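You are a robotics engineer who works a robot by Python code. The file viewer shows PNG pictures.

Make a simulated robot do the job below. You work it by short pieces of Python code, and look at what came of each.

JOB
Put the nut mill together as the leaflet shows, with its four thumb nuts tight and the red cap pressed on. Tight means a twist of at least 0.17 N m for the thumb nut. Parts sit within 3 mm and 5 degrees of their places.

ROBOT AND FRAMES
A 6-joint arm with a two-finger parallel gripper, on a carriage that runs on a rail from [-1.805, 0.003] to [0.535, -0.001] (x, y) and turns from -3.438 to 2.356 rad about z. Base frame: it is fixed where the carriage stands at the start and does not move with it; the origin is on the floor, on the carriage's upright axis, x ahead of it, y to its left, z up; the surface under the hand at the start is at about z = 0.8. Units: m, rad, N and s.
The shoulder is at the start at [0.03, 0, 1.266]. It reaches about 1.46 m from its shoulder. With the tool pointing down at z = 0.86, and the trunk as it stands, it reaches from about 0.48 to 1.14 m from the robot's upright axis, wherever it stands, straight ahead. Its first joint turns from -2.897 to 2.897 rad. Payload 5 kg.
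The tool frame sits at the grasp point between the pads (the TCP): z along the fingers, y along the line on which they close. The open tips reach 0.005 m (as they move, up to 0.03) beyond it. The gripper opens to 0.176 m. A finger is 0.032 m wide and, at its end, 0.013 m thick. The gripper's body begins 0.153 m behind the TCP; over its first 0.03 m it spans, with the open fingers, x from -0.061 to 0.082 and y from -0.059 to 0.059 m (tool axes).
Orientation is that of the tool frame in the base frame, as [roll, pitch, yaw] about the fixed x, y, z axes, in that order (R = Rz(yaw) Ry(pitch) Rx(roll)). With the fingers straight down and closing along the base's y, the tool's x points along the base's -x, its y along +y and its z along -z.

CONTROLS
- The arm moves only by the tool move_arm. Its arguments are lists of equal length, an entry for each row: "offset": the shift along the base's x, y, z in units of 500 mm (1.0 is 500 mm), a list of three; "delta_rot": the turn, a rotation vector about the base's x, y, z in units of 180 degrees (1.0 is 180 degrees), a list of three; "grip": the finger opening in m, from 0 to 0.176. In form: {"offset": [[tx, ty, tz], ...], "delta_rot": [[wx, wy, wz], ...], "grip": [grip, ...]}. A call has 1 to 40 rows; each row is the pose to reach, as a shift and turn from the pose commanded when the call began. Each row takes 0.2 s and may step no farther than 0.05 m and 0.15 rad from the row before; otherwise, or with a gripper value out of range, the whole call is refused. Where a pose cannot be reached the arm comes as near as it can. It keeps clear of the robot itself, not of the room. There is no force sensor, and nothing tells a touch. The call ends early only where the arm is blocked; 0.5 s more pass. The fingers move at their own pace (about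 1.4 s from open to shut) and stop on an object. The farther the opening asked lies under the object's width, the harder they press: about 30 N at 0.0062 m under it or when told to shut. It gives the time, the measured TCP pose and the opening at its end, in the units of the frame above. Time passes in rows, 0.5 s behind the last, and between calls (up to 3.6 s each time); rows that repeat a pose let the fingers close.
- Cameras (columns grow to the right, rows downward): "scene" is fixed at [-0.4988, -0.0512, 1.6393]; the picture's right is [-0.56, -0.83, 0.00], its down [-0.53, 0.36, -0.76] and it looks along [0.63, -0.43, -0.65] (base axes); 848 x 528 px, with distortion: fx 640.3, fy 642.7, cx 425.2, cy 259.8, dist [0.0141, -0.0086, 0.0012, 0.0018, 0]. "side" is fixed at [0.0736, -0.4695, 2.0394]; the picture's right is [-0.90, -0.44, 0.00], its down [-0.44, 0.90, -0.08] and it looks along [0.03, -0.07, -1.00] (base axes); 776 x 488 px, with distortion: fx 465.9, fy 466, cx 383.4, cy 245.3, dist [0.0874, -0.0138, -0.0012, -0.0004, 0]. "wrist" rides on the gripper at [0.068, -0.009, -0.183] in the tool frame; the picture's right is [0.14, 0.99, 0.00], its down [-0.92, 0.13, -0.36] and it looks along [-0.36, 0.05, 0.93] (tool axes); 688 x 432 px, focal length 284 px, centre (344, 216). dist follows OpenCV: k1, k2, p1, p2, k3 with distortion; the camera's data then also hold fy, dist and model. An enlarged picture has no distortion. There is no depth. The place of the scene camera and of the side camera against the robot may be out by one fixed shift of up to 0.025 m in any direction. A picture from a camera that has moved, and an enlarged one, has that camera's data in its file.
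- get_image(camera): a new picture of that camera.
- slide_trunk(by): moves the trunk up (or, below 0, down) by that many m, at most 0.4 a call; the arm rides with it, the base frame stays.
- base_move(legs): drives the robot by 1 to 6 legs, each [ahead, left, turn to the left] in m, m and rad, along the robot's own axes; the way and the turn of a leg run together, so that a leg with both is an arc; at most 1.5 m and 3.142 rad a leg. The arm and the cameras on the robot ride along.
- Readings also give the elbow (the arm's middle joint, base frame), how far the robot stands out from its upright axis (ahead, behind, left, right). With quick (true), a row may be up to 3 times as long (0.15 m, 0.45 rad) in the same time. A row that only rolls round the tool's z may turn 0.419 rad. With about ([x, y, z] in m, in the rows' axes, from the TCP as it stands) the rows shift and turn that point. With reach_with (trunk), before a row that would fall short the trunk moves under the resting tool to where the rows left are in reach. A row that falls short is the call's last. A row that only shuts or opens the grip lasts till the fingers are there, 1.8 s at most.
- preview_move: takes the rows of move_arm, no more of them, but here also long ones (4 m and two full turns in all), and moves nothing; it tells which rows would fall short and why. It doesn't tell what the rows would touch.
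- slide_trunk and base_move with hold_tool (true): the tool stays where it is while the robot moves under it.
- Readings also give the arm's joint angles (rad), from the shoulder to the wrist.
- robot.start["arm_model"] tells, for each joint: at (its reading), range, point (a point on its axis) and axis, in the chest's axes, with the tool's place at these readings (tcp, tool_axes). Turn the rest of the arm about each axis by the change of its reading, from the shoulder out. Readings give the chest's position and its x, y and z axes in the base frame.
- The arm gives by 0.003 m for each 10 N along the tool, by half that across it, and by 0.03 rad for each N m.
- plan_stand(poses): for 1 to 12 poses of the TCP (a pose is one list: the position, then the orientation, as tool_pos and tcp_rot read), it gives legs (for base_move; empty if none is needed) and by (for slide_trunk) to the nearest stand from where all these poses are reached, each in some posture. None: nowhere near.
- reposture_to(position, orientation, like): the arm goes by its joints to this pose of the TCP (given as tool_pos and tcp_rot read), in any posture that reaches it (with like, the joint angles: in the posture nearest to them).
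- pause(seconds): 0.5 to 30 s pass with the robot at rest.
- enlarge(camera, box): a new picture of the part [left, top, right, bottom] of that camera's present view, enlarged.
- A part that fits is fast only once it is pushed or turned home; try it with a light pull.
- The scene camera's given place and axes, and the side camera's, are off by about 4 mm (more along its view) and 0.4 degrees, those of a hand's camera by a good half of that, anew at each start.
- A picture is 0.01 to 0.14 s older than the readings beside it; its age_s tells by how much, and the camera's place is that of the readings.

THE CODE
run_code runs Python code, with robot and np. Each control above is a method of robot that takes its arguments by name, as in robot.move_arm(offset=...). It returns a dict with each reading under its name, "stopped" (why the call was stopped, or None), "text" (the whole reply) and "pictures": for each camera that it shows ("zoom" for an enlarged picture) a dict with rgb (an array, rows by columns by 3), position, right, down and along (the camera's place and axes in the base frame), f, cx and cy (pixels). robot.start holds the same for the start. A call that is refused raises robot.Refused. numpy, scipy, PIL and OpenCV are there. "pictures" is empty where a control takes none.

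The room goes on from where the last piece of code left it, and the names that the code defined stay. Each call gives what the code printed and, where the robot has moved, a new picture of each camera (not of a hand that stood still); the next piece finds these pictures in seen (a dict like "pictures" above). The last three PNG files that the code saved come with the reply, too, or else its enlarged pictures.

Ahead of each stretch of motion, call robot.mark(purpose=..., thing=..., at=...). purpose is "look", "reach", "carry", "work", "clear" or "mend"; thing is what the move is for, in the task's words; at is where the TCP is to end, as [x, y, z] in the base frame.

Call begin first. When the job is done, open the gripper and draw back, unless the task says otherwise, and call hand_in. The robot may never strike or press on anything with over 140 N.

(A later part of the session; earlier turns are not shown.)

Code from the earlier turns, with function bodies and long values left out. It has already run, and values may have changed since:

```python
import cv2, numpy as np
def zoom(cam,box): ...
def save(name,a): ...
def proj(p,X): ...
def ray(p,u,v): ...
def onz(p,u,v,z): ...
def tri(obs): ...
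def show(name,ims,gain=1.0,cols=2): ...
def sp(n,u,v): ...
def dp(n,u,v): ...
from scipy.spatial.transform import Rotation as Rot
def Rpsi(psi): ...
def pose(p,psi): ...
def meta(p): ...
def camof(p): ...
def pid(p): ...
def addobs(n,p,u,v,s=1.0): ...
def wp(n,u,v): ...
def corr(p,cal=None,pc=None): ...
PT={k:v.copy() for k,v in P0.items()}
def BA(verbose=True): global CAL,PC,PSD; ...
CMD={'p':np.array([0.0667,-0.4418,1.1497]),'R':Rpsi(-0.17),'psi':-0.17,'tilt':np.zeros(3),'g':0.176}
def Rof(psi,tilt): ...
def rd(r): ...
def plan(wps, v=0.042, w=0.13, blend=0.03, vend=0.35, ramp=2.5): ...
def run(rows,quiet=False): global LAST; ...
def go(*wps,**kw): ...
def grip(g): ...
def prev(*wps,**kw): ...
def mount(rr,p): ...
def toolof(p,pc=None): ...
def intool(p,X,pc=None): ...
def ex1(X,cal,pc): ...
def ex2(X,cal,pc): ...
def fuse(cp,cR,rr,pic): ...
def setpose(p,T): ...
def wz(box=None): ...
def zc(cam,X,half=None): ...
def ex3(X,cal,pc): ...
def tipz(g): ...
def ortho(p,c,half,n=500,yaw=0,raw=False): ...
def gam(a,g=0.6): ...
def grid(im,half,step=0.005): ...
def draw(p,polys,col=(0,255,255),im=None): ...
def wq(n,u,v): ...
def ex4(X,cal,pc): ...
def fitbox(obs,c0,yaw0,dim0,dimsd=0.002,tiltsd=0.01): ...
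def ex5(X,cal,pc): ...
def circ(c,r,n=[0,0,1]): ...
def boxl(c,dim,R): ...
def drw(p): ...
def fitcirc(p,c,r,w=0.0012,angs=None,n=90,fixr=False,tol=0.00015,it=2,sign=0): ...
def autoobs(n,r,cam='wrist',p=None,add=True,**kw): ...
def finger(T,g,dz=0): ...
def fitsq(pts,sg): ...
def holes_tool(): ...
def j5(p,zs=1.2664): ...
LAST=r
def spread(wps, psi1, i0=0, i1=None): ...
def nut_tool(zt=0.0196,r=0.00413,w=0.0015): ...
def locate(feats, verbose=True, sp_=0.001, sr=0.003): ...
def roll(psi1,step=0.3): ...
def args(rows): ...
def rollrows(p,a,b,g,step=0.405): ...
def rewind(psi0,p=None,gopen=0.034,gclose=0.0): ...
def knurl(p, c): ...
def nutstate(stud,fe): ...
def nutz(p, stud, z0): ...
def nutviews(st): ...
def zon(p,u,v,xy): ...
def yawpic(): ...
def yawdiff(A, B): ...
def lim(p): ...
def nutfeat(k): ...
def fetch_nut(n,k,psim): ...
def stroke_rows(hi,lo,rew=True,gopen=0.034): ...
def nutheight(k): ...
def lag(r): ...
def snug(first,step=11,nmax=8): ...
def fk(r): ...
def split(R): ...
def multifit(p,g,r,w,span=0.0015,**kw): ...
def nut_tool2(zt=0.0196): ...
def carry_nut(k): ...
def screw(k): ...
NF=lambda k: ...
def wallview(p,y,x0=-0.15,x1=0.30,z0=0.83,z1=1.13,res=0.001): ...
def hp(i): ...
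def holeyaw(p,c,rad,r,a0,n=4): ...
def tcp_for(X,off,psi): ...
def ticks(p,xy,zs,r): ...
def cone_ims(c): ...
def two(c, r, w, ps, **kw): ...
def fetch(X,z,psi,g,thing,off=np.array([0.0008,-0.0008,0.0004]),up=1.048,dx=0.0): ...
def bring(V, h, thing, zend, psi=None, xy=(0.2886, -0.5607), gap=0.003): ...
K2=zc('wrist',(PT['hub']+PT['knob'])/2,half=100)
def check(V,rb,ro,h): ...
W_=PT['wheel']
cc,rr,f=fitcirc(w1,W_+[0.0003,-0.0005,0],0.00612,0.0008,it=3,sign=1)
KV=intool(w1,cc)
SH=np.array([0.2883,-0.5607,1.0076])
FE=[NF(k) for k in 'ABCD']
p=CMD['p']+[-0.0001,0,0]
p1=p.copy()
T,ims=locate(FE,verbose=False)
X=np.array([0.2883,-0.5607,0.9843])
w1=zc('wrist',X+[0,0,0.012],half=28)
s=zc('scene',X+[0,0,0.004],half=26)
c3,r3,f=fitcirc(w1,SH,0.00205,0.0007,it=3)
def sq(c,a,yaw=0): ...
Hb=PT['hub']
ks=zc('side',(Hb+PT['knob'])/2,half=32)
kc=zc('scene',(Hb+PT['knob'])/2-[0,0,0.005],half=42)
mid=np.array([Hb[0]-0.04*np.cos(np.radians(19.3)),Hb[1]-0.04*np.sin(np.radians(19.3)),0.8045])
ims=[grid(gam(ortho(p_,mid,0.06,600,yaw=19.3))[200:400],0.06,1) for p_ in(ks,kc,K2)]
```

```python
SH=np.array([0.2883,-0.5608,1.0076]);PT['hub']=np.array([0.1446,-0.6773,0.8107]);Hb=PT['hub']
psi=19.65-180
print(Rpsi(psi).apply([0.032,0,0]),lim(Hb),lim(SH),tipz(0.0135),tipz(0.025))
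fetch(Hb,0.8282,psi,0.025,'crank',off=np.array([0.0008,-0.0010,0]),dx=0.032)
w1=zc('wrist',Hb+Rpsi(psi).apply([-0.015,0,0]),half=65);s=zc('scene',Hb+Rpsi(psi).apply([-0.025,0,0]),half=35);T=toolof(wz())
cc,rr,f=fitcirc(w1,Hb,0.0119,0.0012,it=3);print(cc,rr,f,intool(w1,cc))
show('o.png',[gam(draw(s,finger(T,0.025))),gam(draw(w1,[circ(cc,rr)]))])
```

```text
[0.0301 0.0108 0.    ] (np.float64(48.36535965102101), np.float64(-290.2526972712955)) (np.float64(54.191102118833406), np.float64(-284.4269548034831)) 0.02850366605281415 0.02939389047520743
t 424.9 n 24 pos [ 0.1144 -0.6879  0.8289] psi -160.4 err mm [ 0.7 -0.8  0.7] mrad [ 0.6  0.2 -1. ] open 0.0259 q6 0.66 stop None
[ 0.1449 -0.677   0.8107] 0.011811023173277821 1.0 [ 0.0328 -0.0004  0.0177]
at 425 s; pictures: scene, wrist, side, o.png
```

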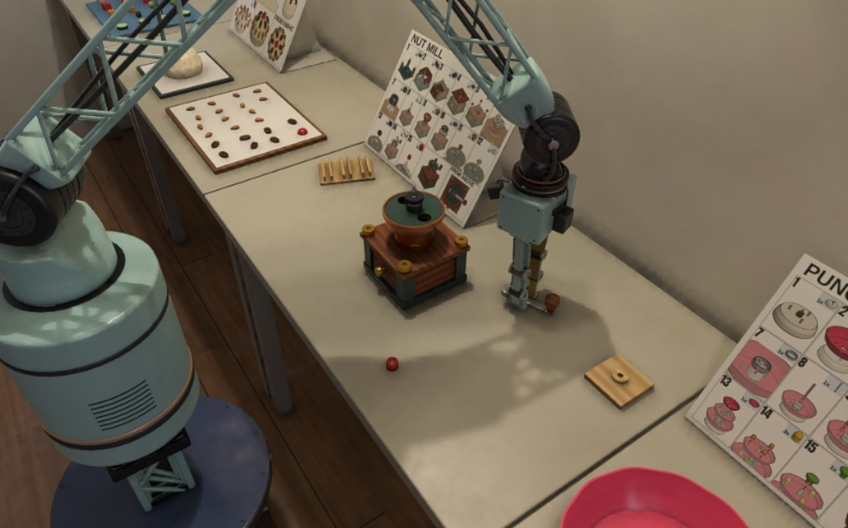

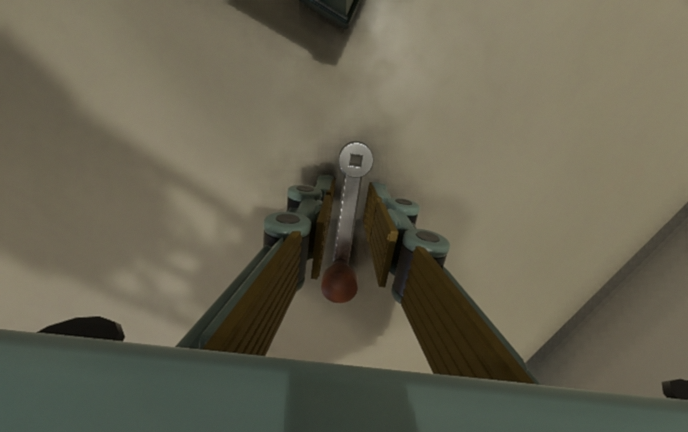

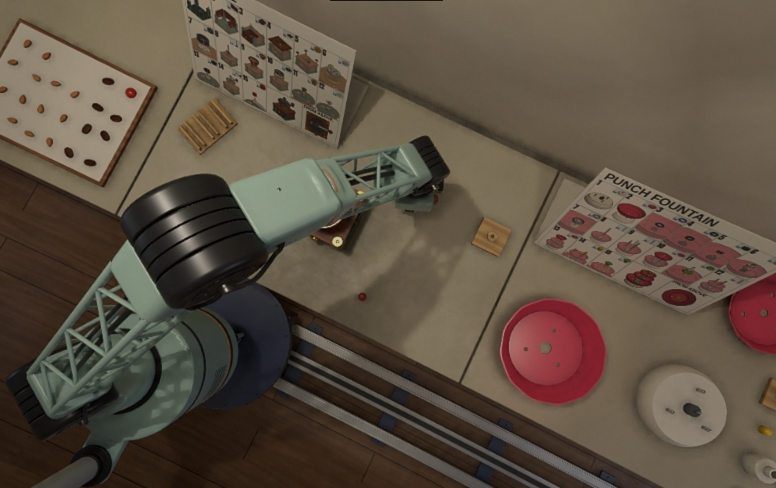

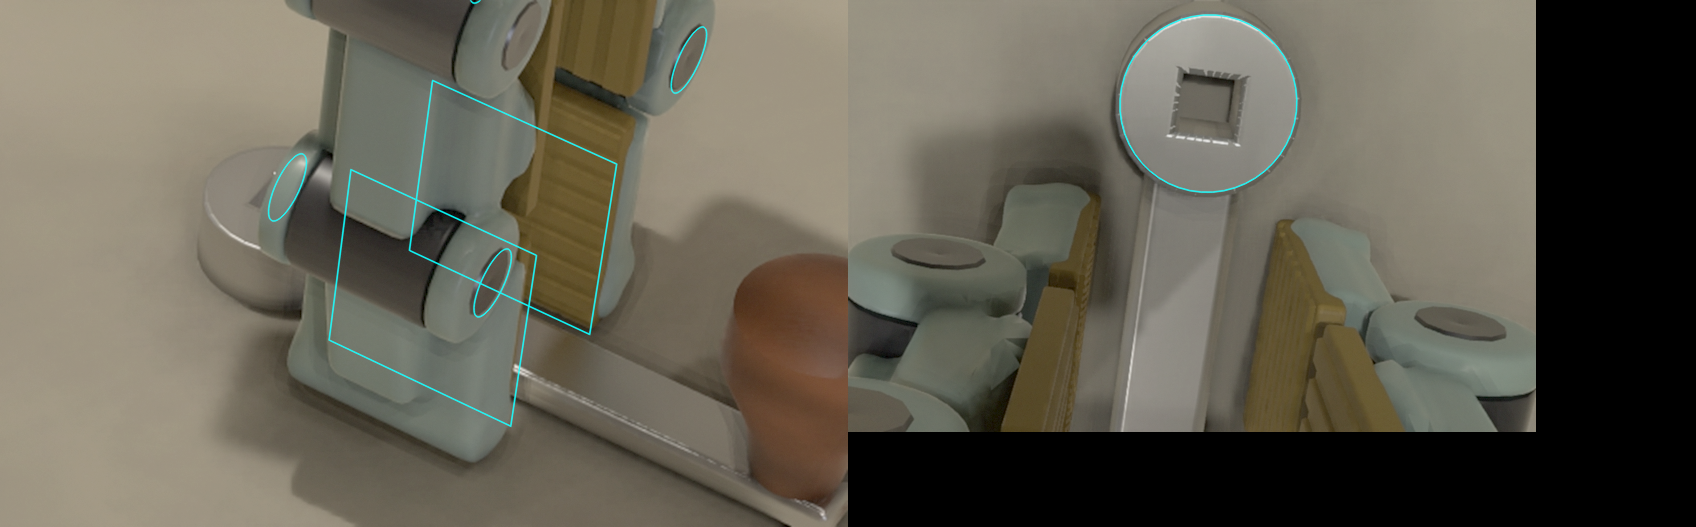

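```python
grip(0.0)
w1=zc('wrist',Hb,half=30);T=toolof(wz())
cc,rr,f=fitcirc(w1,Hb,0.0118,0.0010,it=3);CV=intool(w1,cc);print(cc,rr,f,CV)
CR0=w1;CRall=wz([294,130,394,320]) if False else wz([224,130,464,310])
s=zc('scene',(Hb+PT['knob'])/2-[0,0,0.005],half=42)
show('o.png',[gam(grid(ortho(w1,cc,0.013,527,yaw=19.65),0.013,0.002)),gam(CRall['rgb']),gam(s['rgb'])])
```

```text
t 425.4 n 1 pos [ 0.1144 -0.6879  0.8287] psi -160.4 err mm [ 0.7 -0.8  0.5] mrad [ 0.6  0.2 -1. ] open 0.0141 q6 0.66 stop None
[ 0.1449 -0.6772  0.8107] 0.011803971710194375 0.9777777777777777 [ 0.0327 -0.0002  0.0176]
at 425 s; pictures: scene, wrist, side, o.png
```

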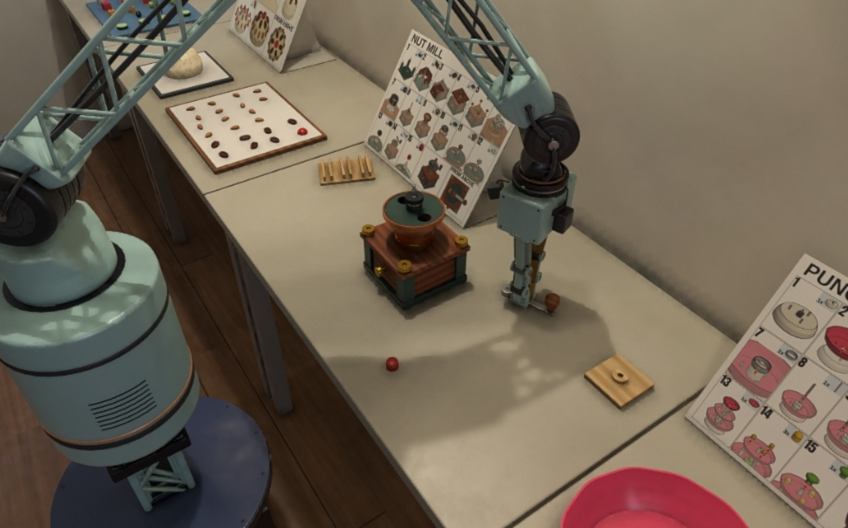

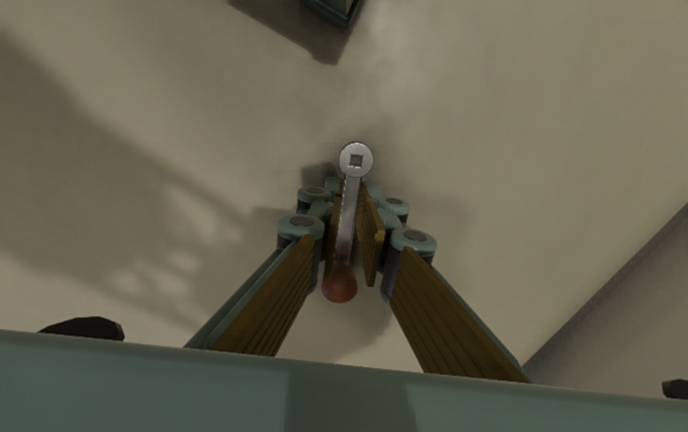

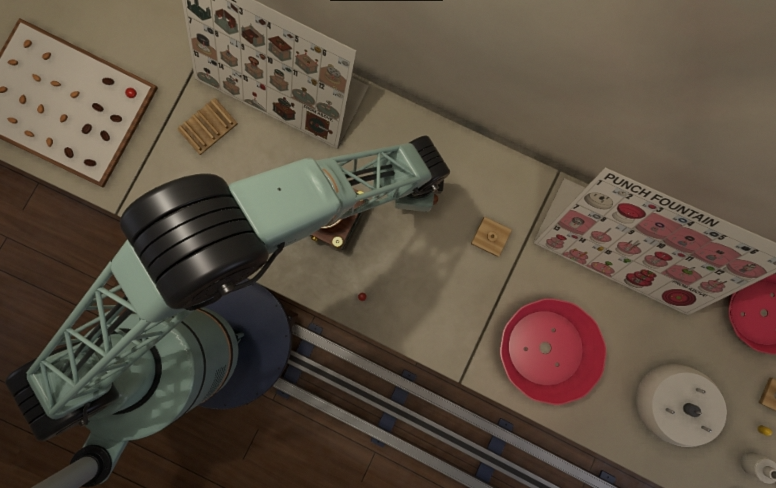

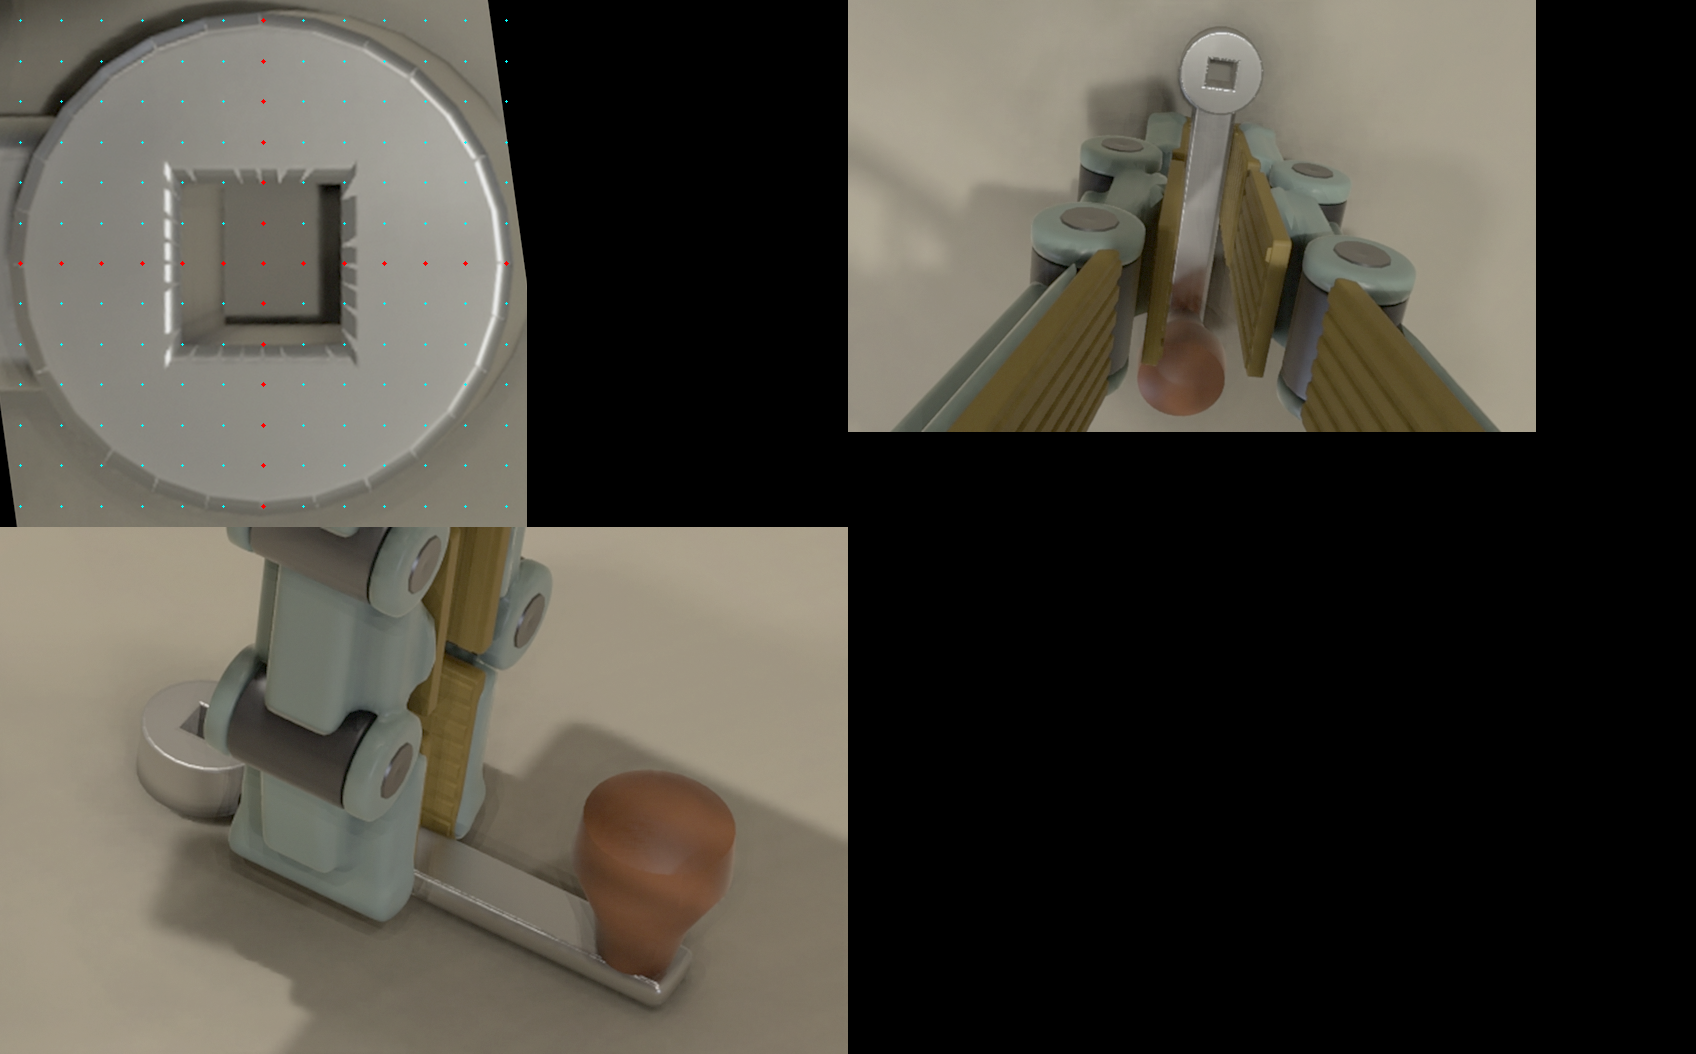

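```python
OFF=np.array([0.0009,-0.0012,0])
bring(CV,0.0122,'crank',1.0143,psi=-180.1,xy=SH[:2])
T,ims=locate(FE)
X=T[0]+T[1]@CV;w1=zc('wrist',X,half=30)
c2,rr,f=fitcirc(w1,X,0.0118,0.0008,it=3);c3,r3,f3=fitcirc(w1,SH,0.00205,0.0006,it=3)
print('hub',c2,rr,f,intool(w1,c2));print('tip',c3,r3,f3,'hub-tip',np.round((c2-c3)*1000,2))
a_=wz([224,130,464,310]);s=zc('scene',X-[0.03,0,0.01],half=50)
show('o.png',[gam(grid(ortho(w1,c2,0.013,527),0.013,0.002)),gam(draw(w1,[circ(c3,r3),circ(c2,rr),sq(c2-[0,0,0.0115],0.008)])),gam(a_['rgb']),gam(s['rgb'])])
```

```text
t 428.7 n 15 pos [ 0.2553 -0.5608  1.0403] psi -180.1 err mm [ 0.6 -1.  -0.1] mrad [ 6.6 -2.   0.8] open 0.0141 q6 1.084 stop None
  feat [ 0.3507 -0.6236  0.8988] d [-0.1  -0.65] r 11.96 inl 1.0 True
  feat [ 0.2256 -0.6233  0.8988] d [-0.4  -0.44] r 11.96 inl 0.64 True
  feat [ 0.2259 -0.4982  0.8988] d [ 0.01 -0.28] r 11.92 inl 0.63 True
  feat [ 0.3511 -0.4985  0.8988] d [-0.01 -0.55] r 11.96 inl 1.0 True
locate n 4 res [-0.2  0.3  0.1 -0.4  0.2  0.3 -0.1 -0.2] tool-cmd mm [ 0.29 -0.87 -0.38] mrad [ 4.4 -1.1  2.3]
hub [ 0.2875 -0.56    1.0225] 0.012093787287975433 0.8222222222222222 [ 0.0325 -0.0006  0.0176]
tip [ 0.2881 -0.5607  1.0076] 0.0014484540328894174 0.9 hub-tip [-0.56  0.71 14.86]
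at 429 s; pictures: scene, wrist, side, o.png
```

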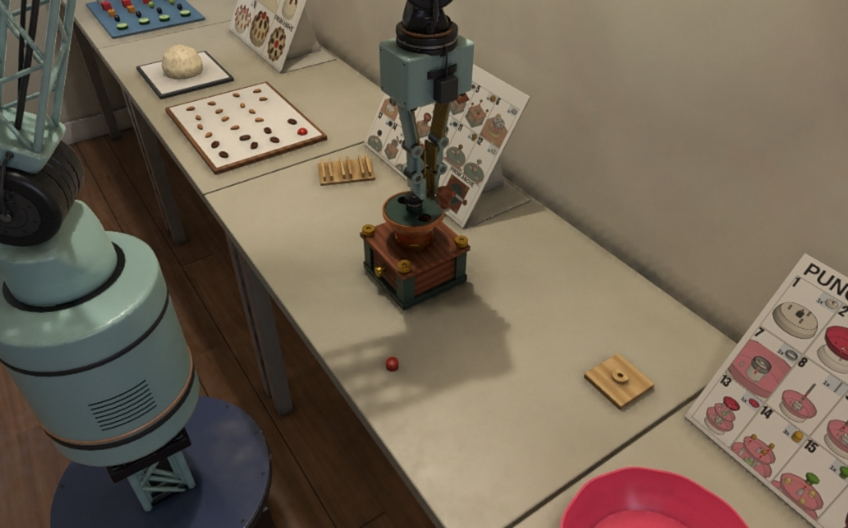

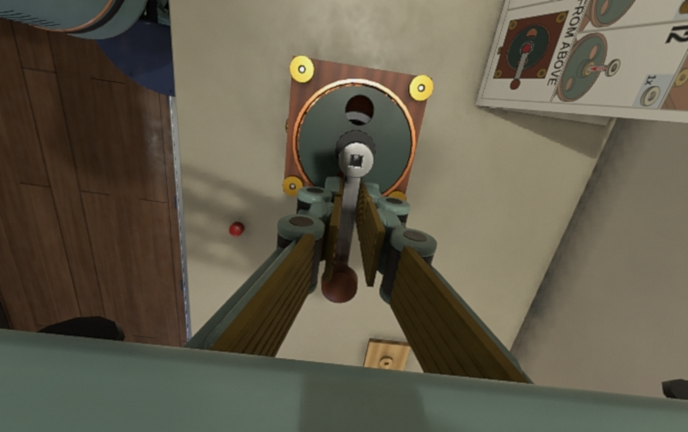

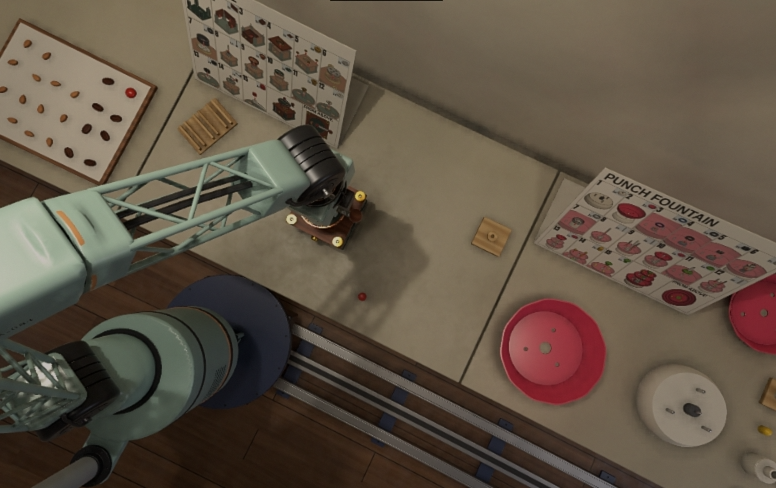

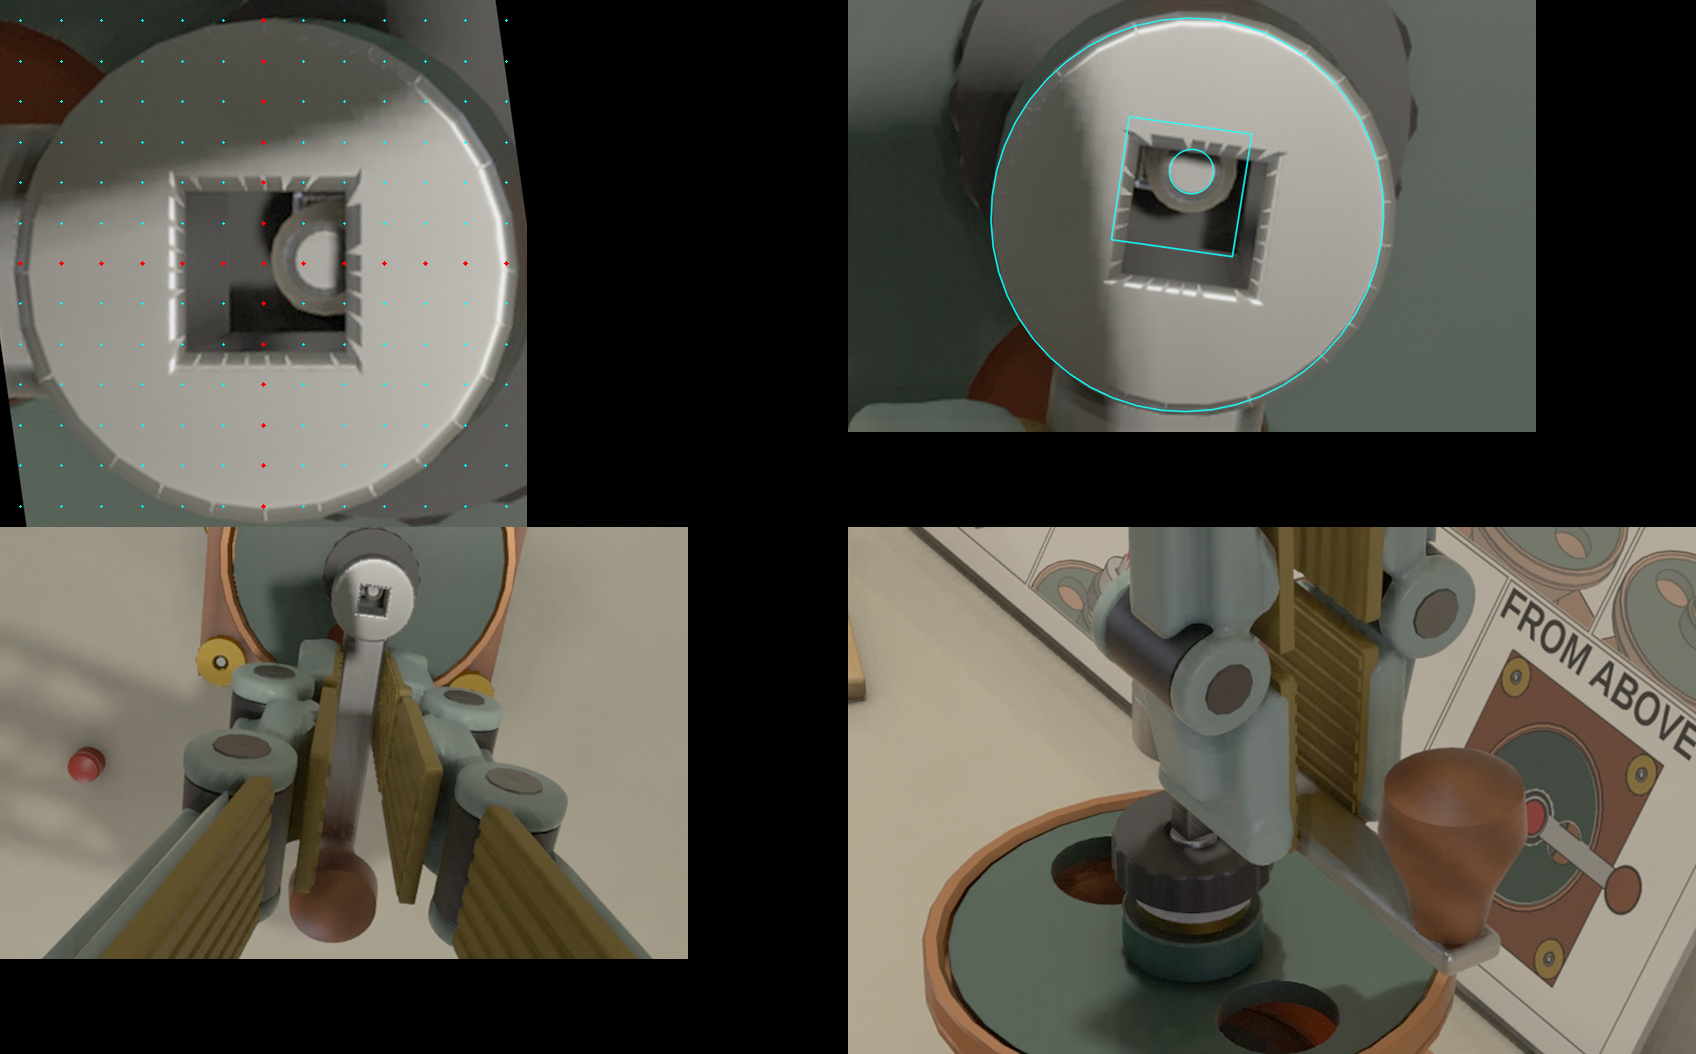

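```python
p=CMD['p']+[0.0001,-0.0001,0];p[2]=1.0143
go(dict(p=p,v=0.0035))
T,ims=locate(FE,verbose=False)
X=T[0]+T[1]@CV;w1=zc('wrist',X,half=30)
c3,r3,f3=fitcirc(w1,SH,0.00205,0.0006,it=3);print('pred hub',X,'tip',c3,r3,f3)
a_=wz([224,130,464,310]);s=zc('scene',X-[0.03,0,0.0],half=50)
show('o.png',[gam(grid(ortho(w1,X,0.013,527),0.013,0.002)),gam(draw(w1,[circ(c3,r3),circ(X,0.0118)])),gam(a_['rgb']),gam(s['rgb'])])
```

```text
t 430.7 n 9 pos [ 0.256  -0.5601  1.0151] psi -180.1 err mm [ 1.2 -0.2  0.8] mrad [-1.6  0.   2.7] open 0.0141 q6 1.082 stop None
locate n 3 res [-0.2 -0.   0.3  0.3  0.  -0.2] tool-cmd mm [ 0.47 -1.23  0.64] mrad [-1.3  0.3  2.6]
pred hub [ 0.288  -0.5609  0.9973] tip [ 0.2878 -0.561   1.0076] 0.0015668174466293085 1.0
at 431 s; pictures: scene, wrist, side, o.png
```

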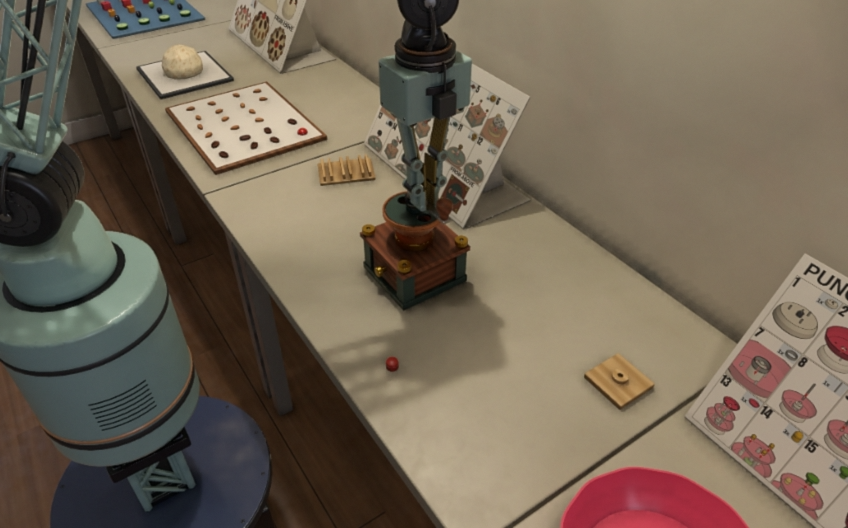

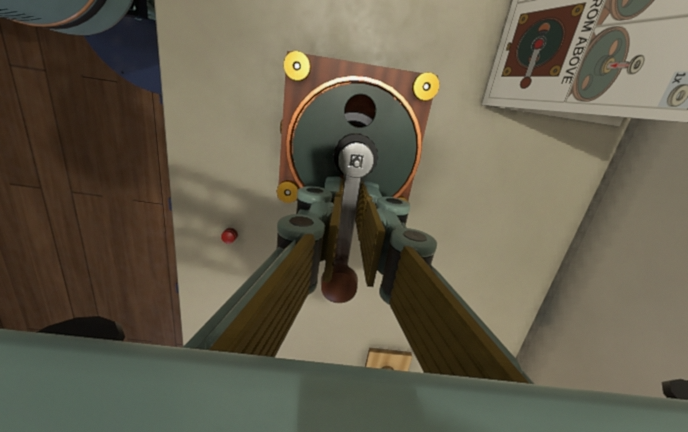

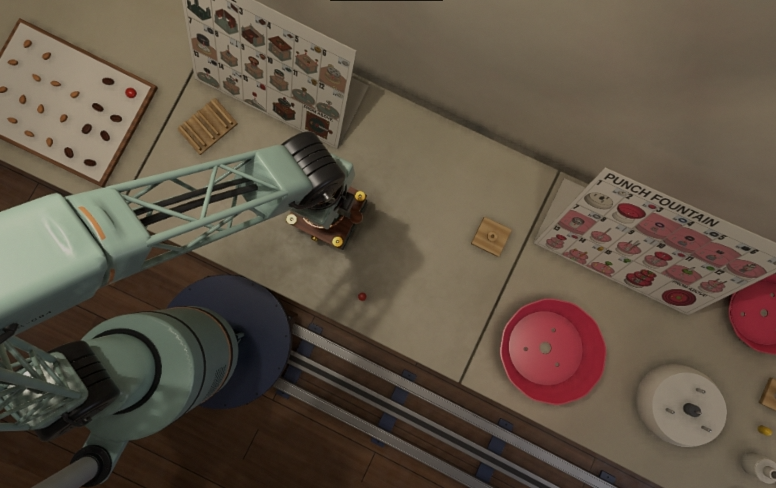

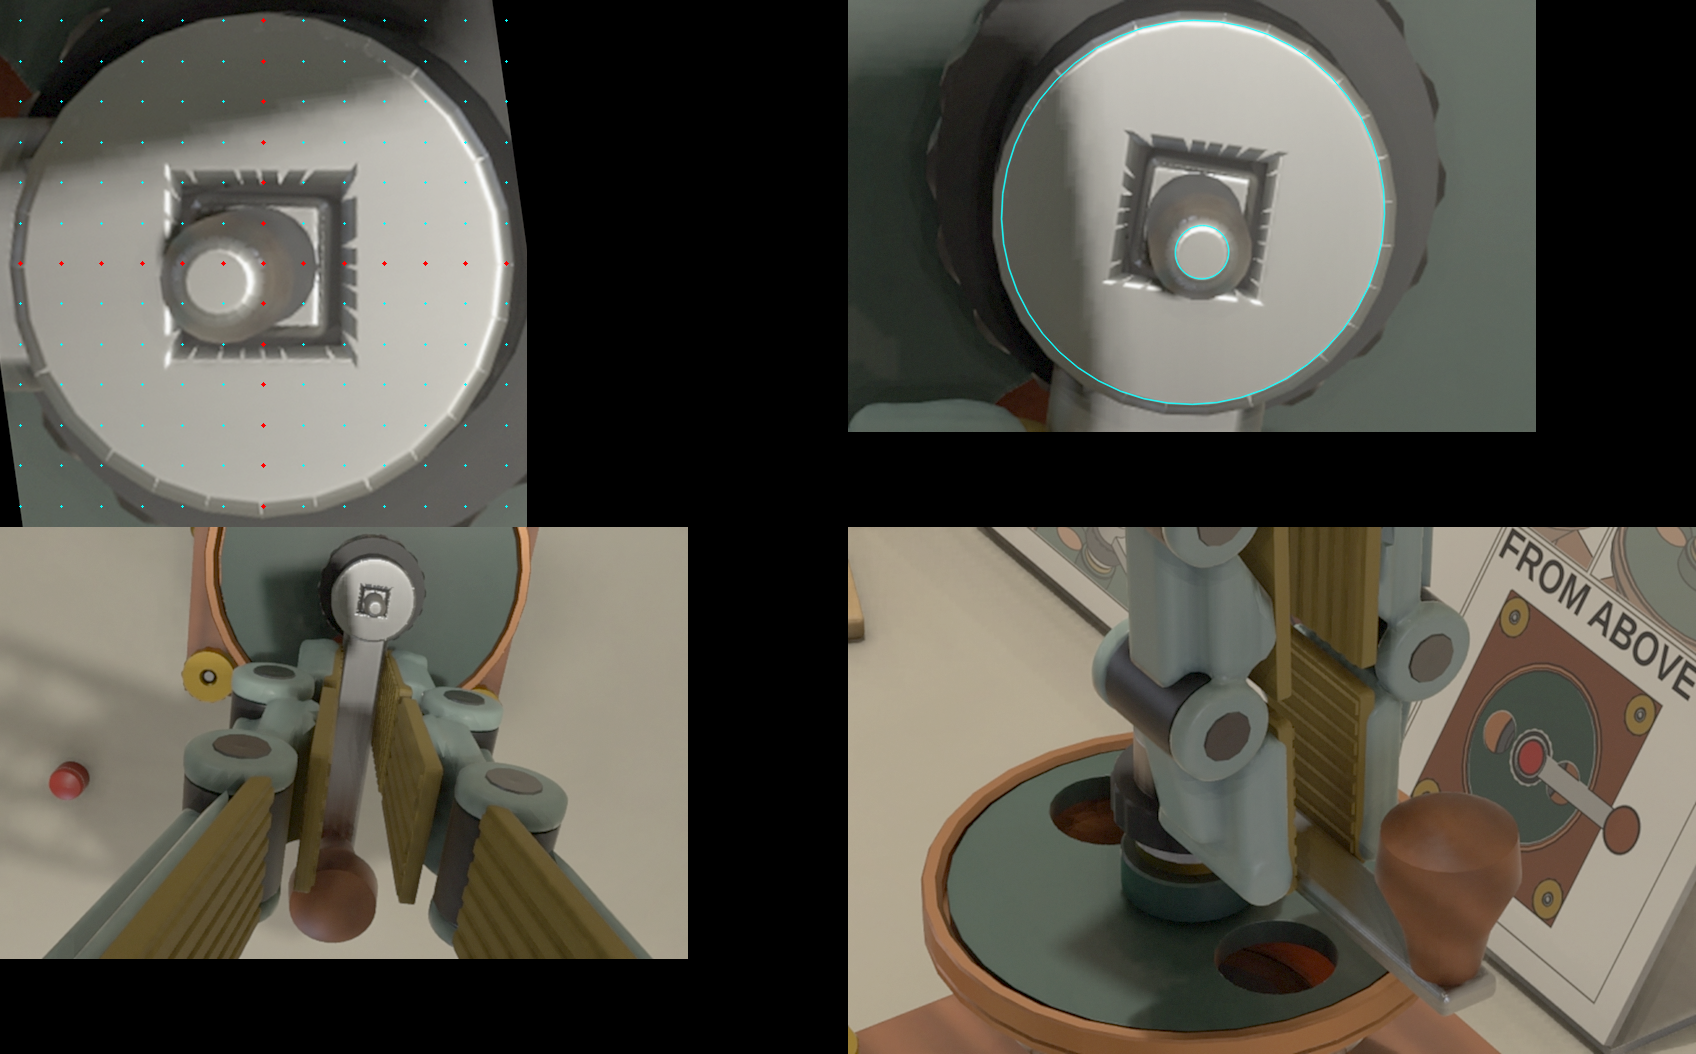

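```python
s_before=s
robot.mark(purpose='clear',thing='crank',at=[float(v) for v in CMD['p']])
grip(0.036)
T,ims=locate(FE,verbose=False)
w1=zc('wrist',X,half=30);a_=wz([224,130,464,310]);s=zc('scene',X-[0.03,0,0.0],half=50)
c3,r3,f3=fitcirc(w1,SH,0.00157,0.0006,it=3);print('tip',c3,r3,f3)
print('hub',fitcirc(w1,X,0.0118,0.0006,it=3))
show('o.png',[gam(grid(ortho(w1,X,0.013,527),0.013,0.002)),gam(a_['rgb']),gam(s_before['rgb']),gam(s['rgb'])])
C_=PT['cap'];cs=zc('side',C_,half=12);cc_=zc('scene',C_-[0,0,0.004],half=20)
show('o2.png',[gam(cs['rgb']),gam(cc_['rgb'])])
```

```text
t 431.5 n 1 pos [ 0.2552 -0.5608  1.0138] psi -180.1 err mm [ 0.4 -0.9 -0.5] mrad [-3.6 -2.   2.7] open 0.0361 q6 1.08 stop None
locate n 2 res [ 0.  -0.1 -0.   0.1] tool-cmd mm [ 0.5  -1.15 -0.5 ] mrad [-2.4 -1.4  1.8]
tip [ 0.2889 -0.5604  1.0076] 0.0012258009644500242 0.6222222222222222
hub (array([ 0.2875, -0.5613,  0.9973]), np.float64(0.012027103407167982), np.float64(0.5444444444444444))
at 432 s; pictures: scene, wrist, side, o.png, o2.png
```

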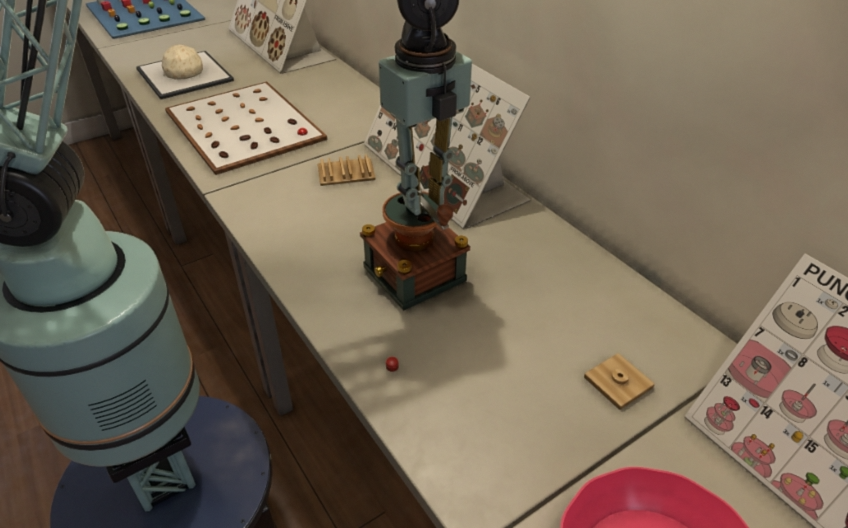

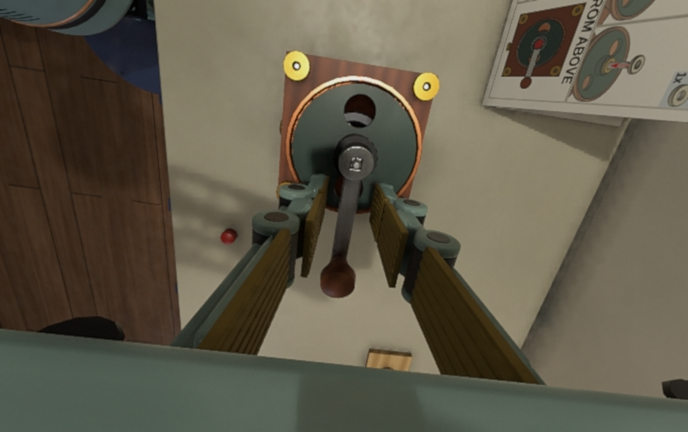

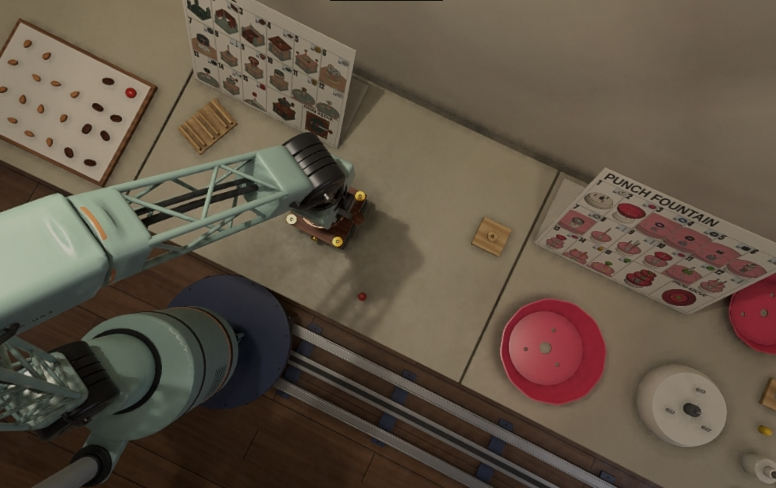

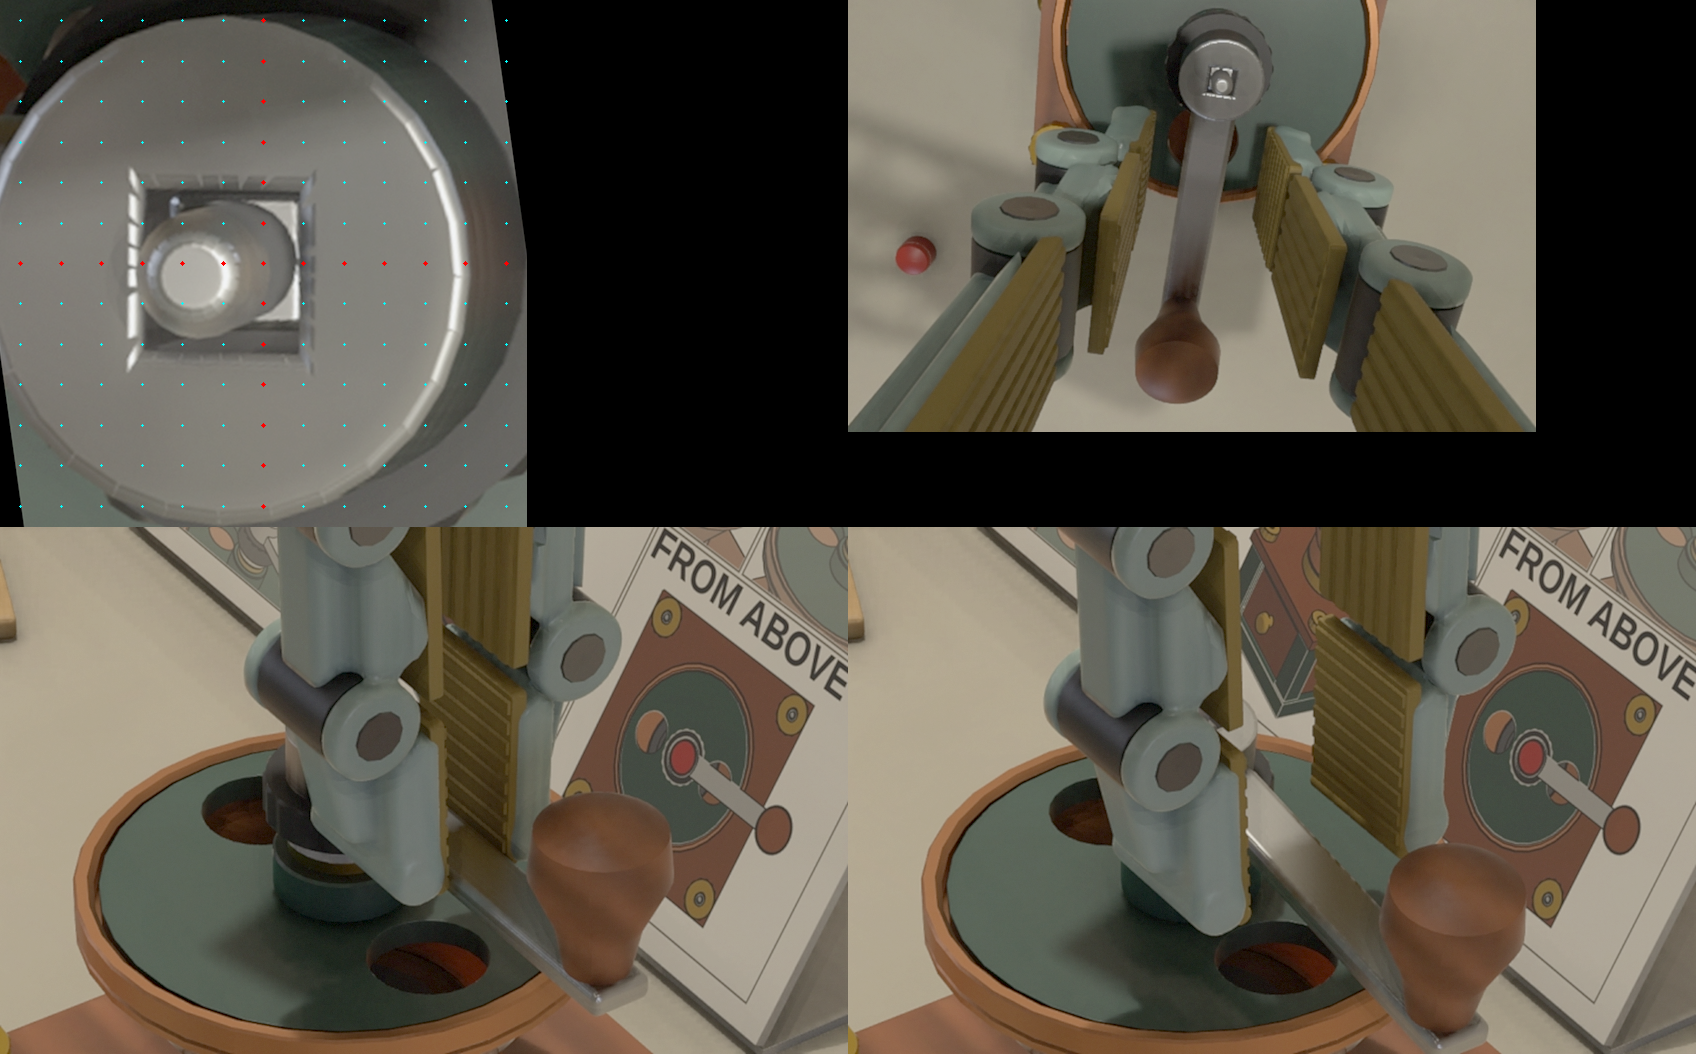

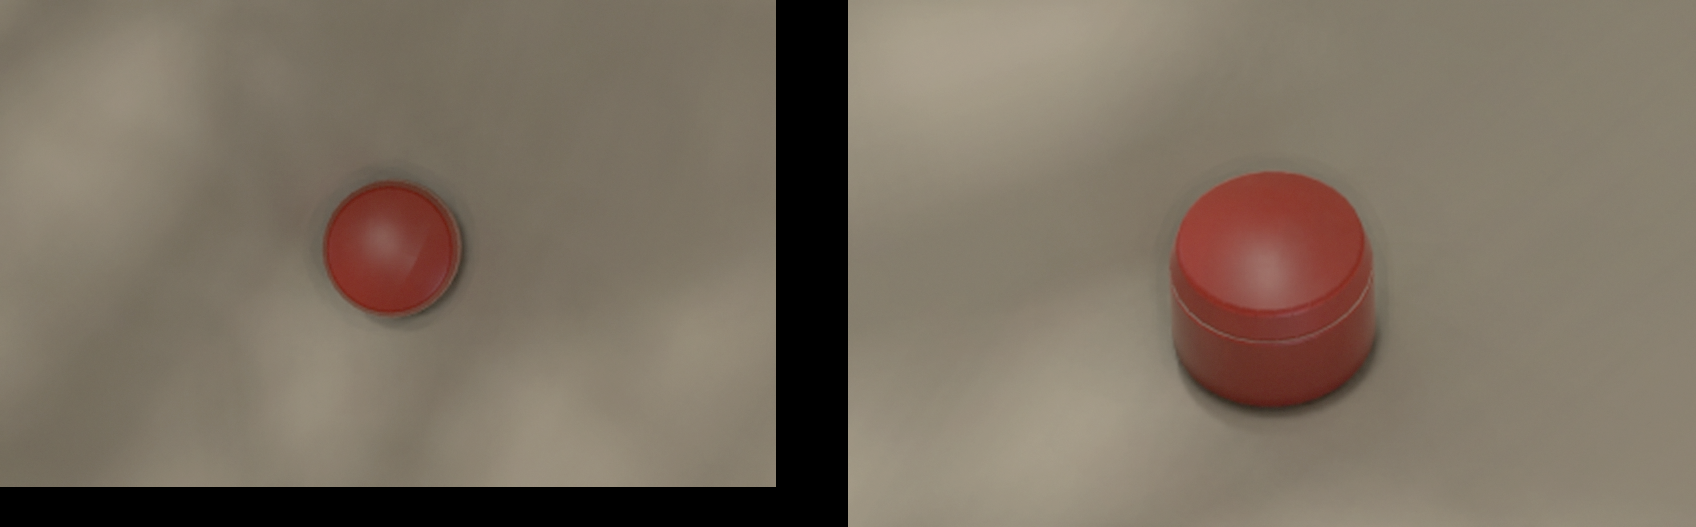

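```python
Ct,rt=two([0.1153,-0.4002,0.8145],0.0091,0.0006,(cs,cc_))
print(fitcirc(cs,[Ct[0],Ct[1],0.810],0.0101,0.0006,it=3))
show('o2.png',[gam(draw(cs,[circ(Ct,rt)])),gam(draw(cc_,[circ(Ct,rt),circ([Ct[0],Ct[1],0.8105],0.0101),circ([Ct[0],Ct[1],0.799],0.0101)]))])
# crank tilt from the knob's top rim, before and after letting go
kb=fitcirc(s_before,[X[0]-0.090,X[1],X[2]+0.0262],0.0118,0.002,it=3);print(kb)
ka=fitcirc(s,[X[0]-0.094,X[1],X[2]+0.016],0.0118,0.002,it=3);print(ka)
show('o.png',[gam(draw(s_before,[circ(kb[0],kb[1])])),gam(draw(s,[circ(ka[0],ka[1])]))])
```

```text
[ 0.1147 -0.3996  0.8135] [0.03 0.03] [(np.float64(10.08), np.float64(0.92)), (np.float64(9.65), np.float64(0.81))]
(array([ 0.1148, -0.3995,  0.81  ]), np.float64(0.010104647035482856), np.float64(0.9111111111111111))
(array([ 0.1966, -0.5605,  1.0235]), np.float64(0.013452538409702567), np.float64(0.8333333333333334))
(array([ 0.1948, -0.5603,  1.0133]), np.float64(0.01208431193119596), np.float64(0.5777777777777777))
at 432 s; pictures: o2.png, o.png
```

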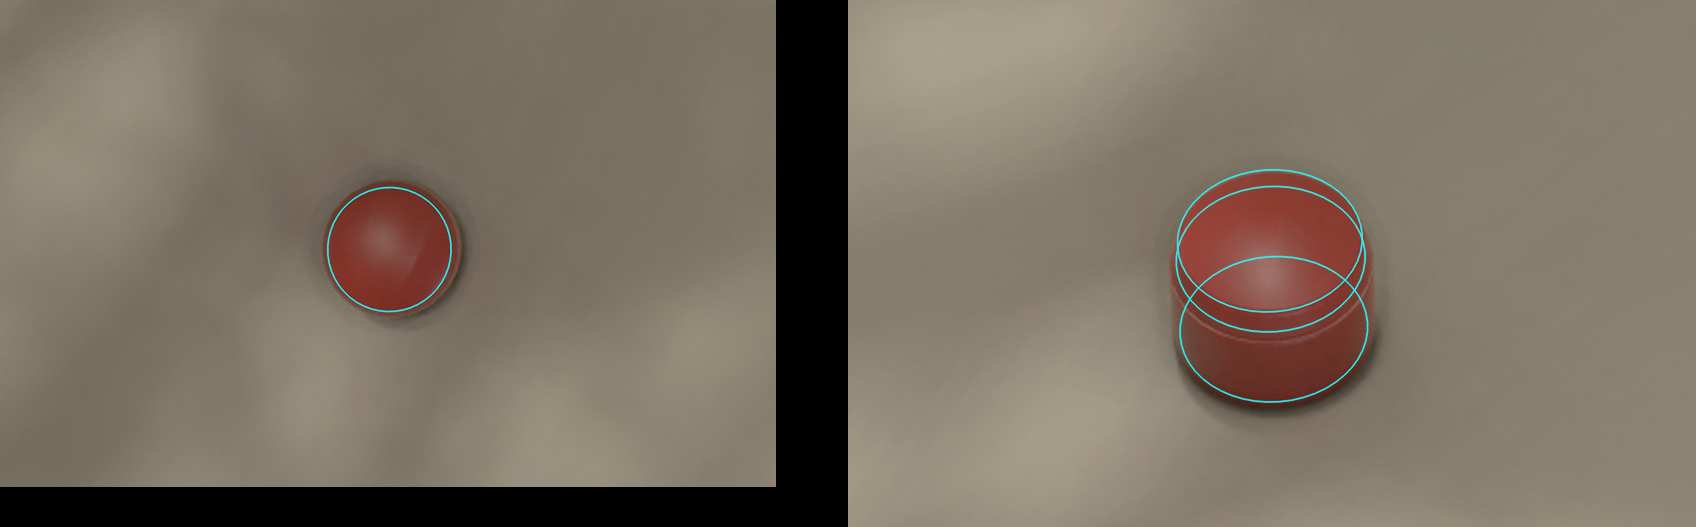

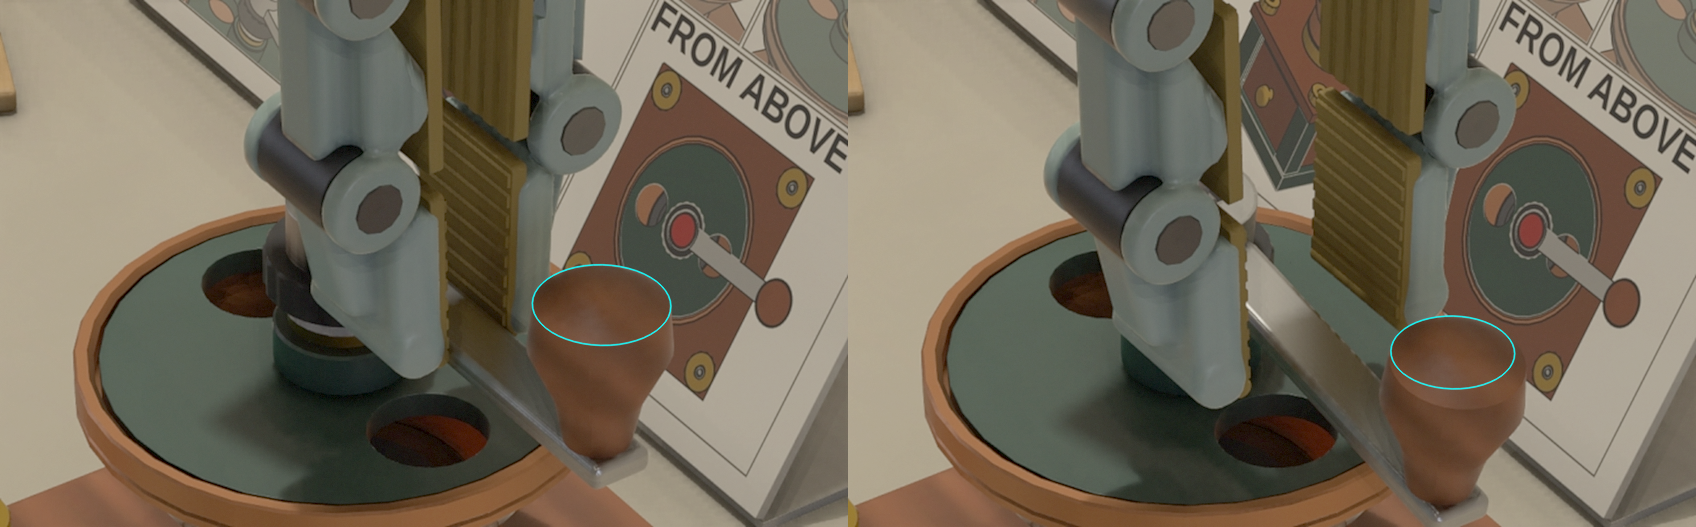

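```python
PT['cap']=np.array([0.1147,-0.3996,0.8135]);C_=PT['cap']
print(j5([0.1147,-0.3996,0.83],1.067),j5([0.17,-0.47,0.9],1.067))
fetch(C_,0.8307,-213,0.038,'red cap',off=np.array([0.0006,-0.0010,0.0002]),up=1.06)
w1=zc('wrist',C_,half=45);s=zc('scene',C_,half=30);T=toolof(wz())
cc,rr,f=fitcirc(w1,C_,0.00987,0.0012,it=3);print(cc,rr,f,intool(w1,cc))
m1=zc('scene',[0.265,-0.5608,0.995],half=45);m2=zc('scene',[0.288,-0.5608,0.995],half=20)
show('o.png',[gam(draw(s,finger(T,0.038))),gam(draw(w1,[circ(cc,rr)])),gam(m1['rgb']),gam(m2['rgb'])])
```

```text
(np.float64(19.938973346328766), np.float64(0.5983382404627001)) (np.float64(28.793109332608708), np.float64(0.62613573608284))
t 435.0 n 15 pos [ 0.1141 -0.3988  0.8307] psi -213.0 err mm [ 0.  -0.2  0.2] mrad [-1.6  2.2  2. ] open 0.0381 q6 1.312 stop None
[ 0.1149 -0.4     0.8135] 0.009968330299576401 0.9555555555555556 [0.0011 0.0001 0.0168]
at 435 s; pictures: scene, wrist, side, o.png
```

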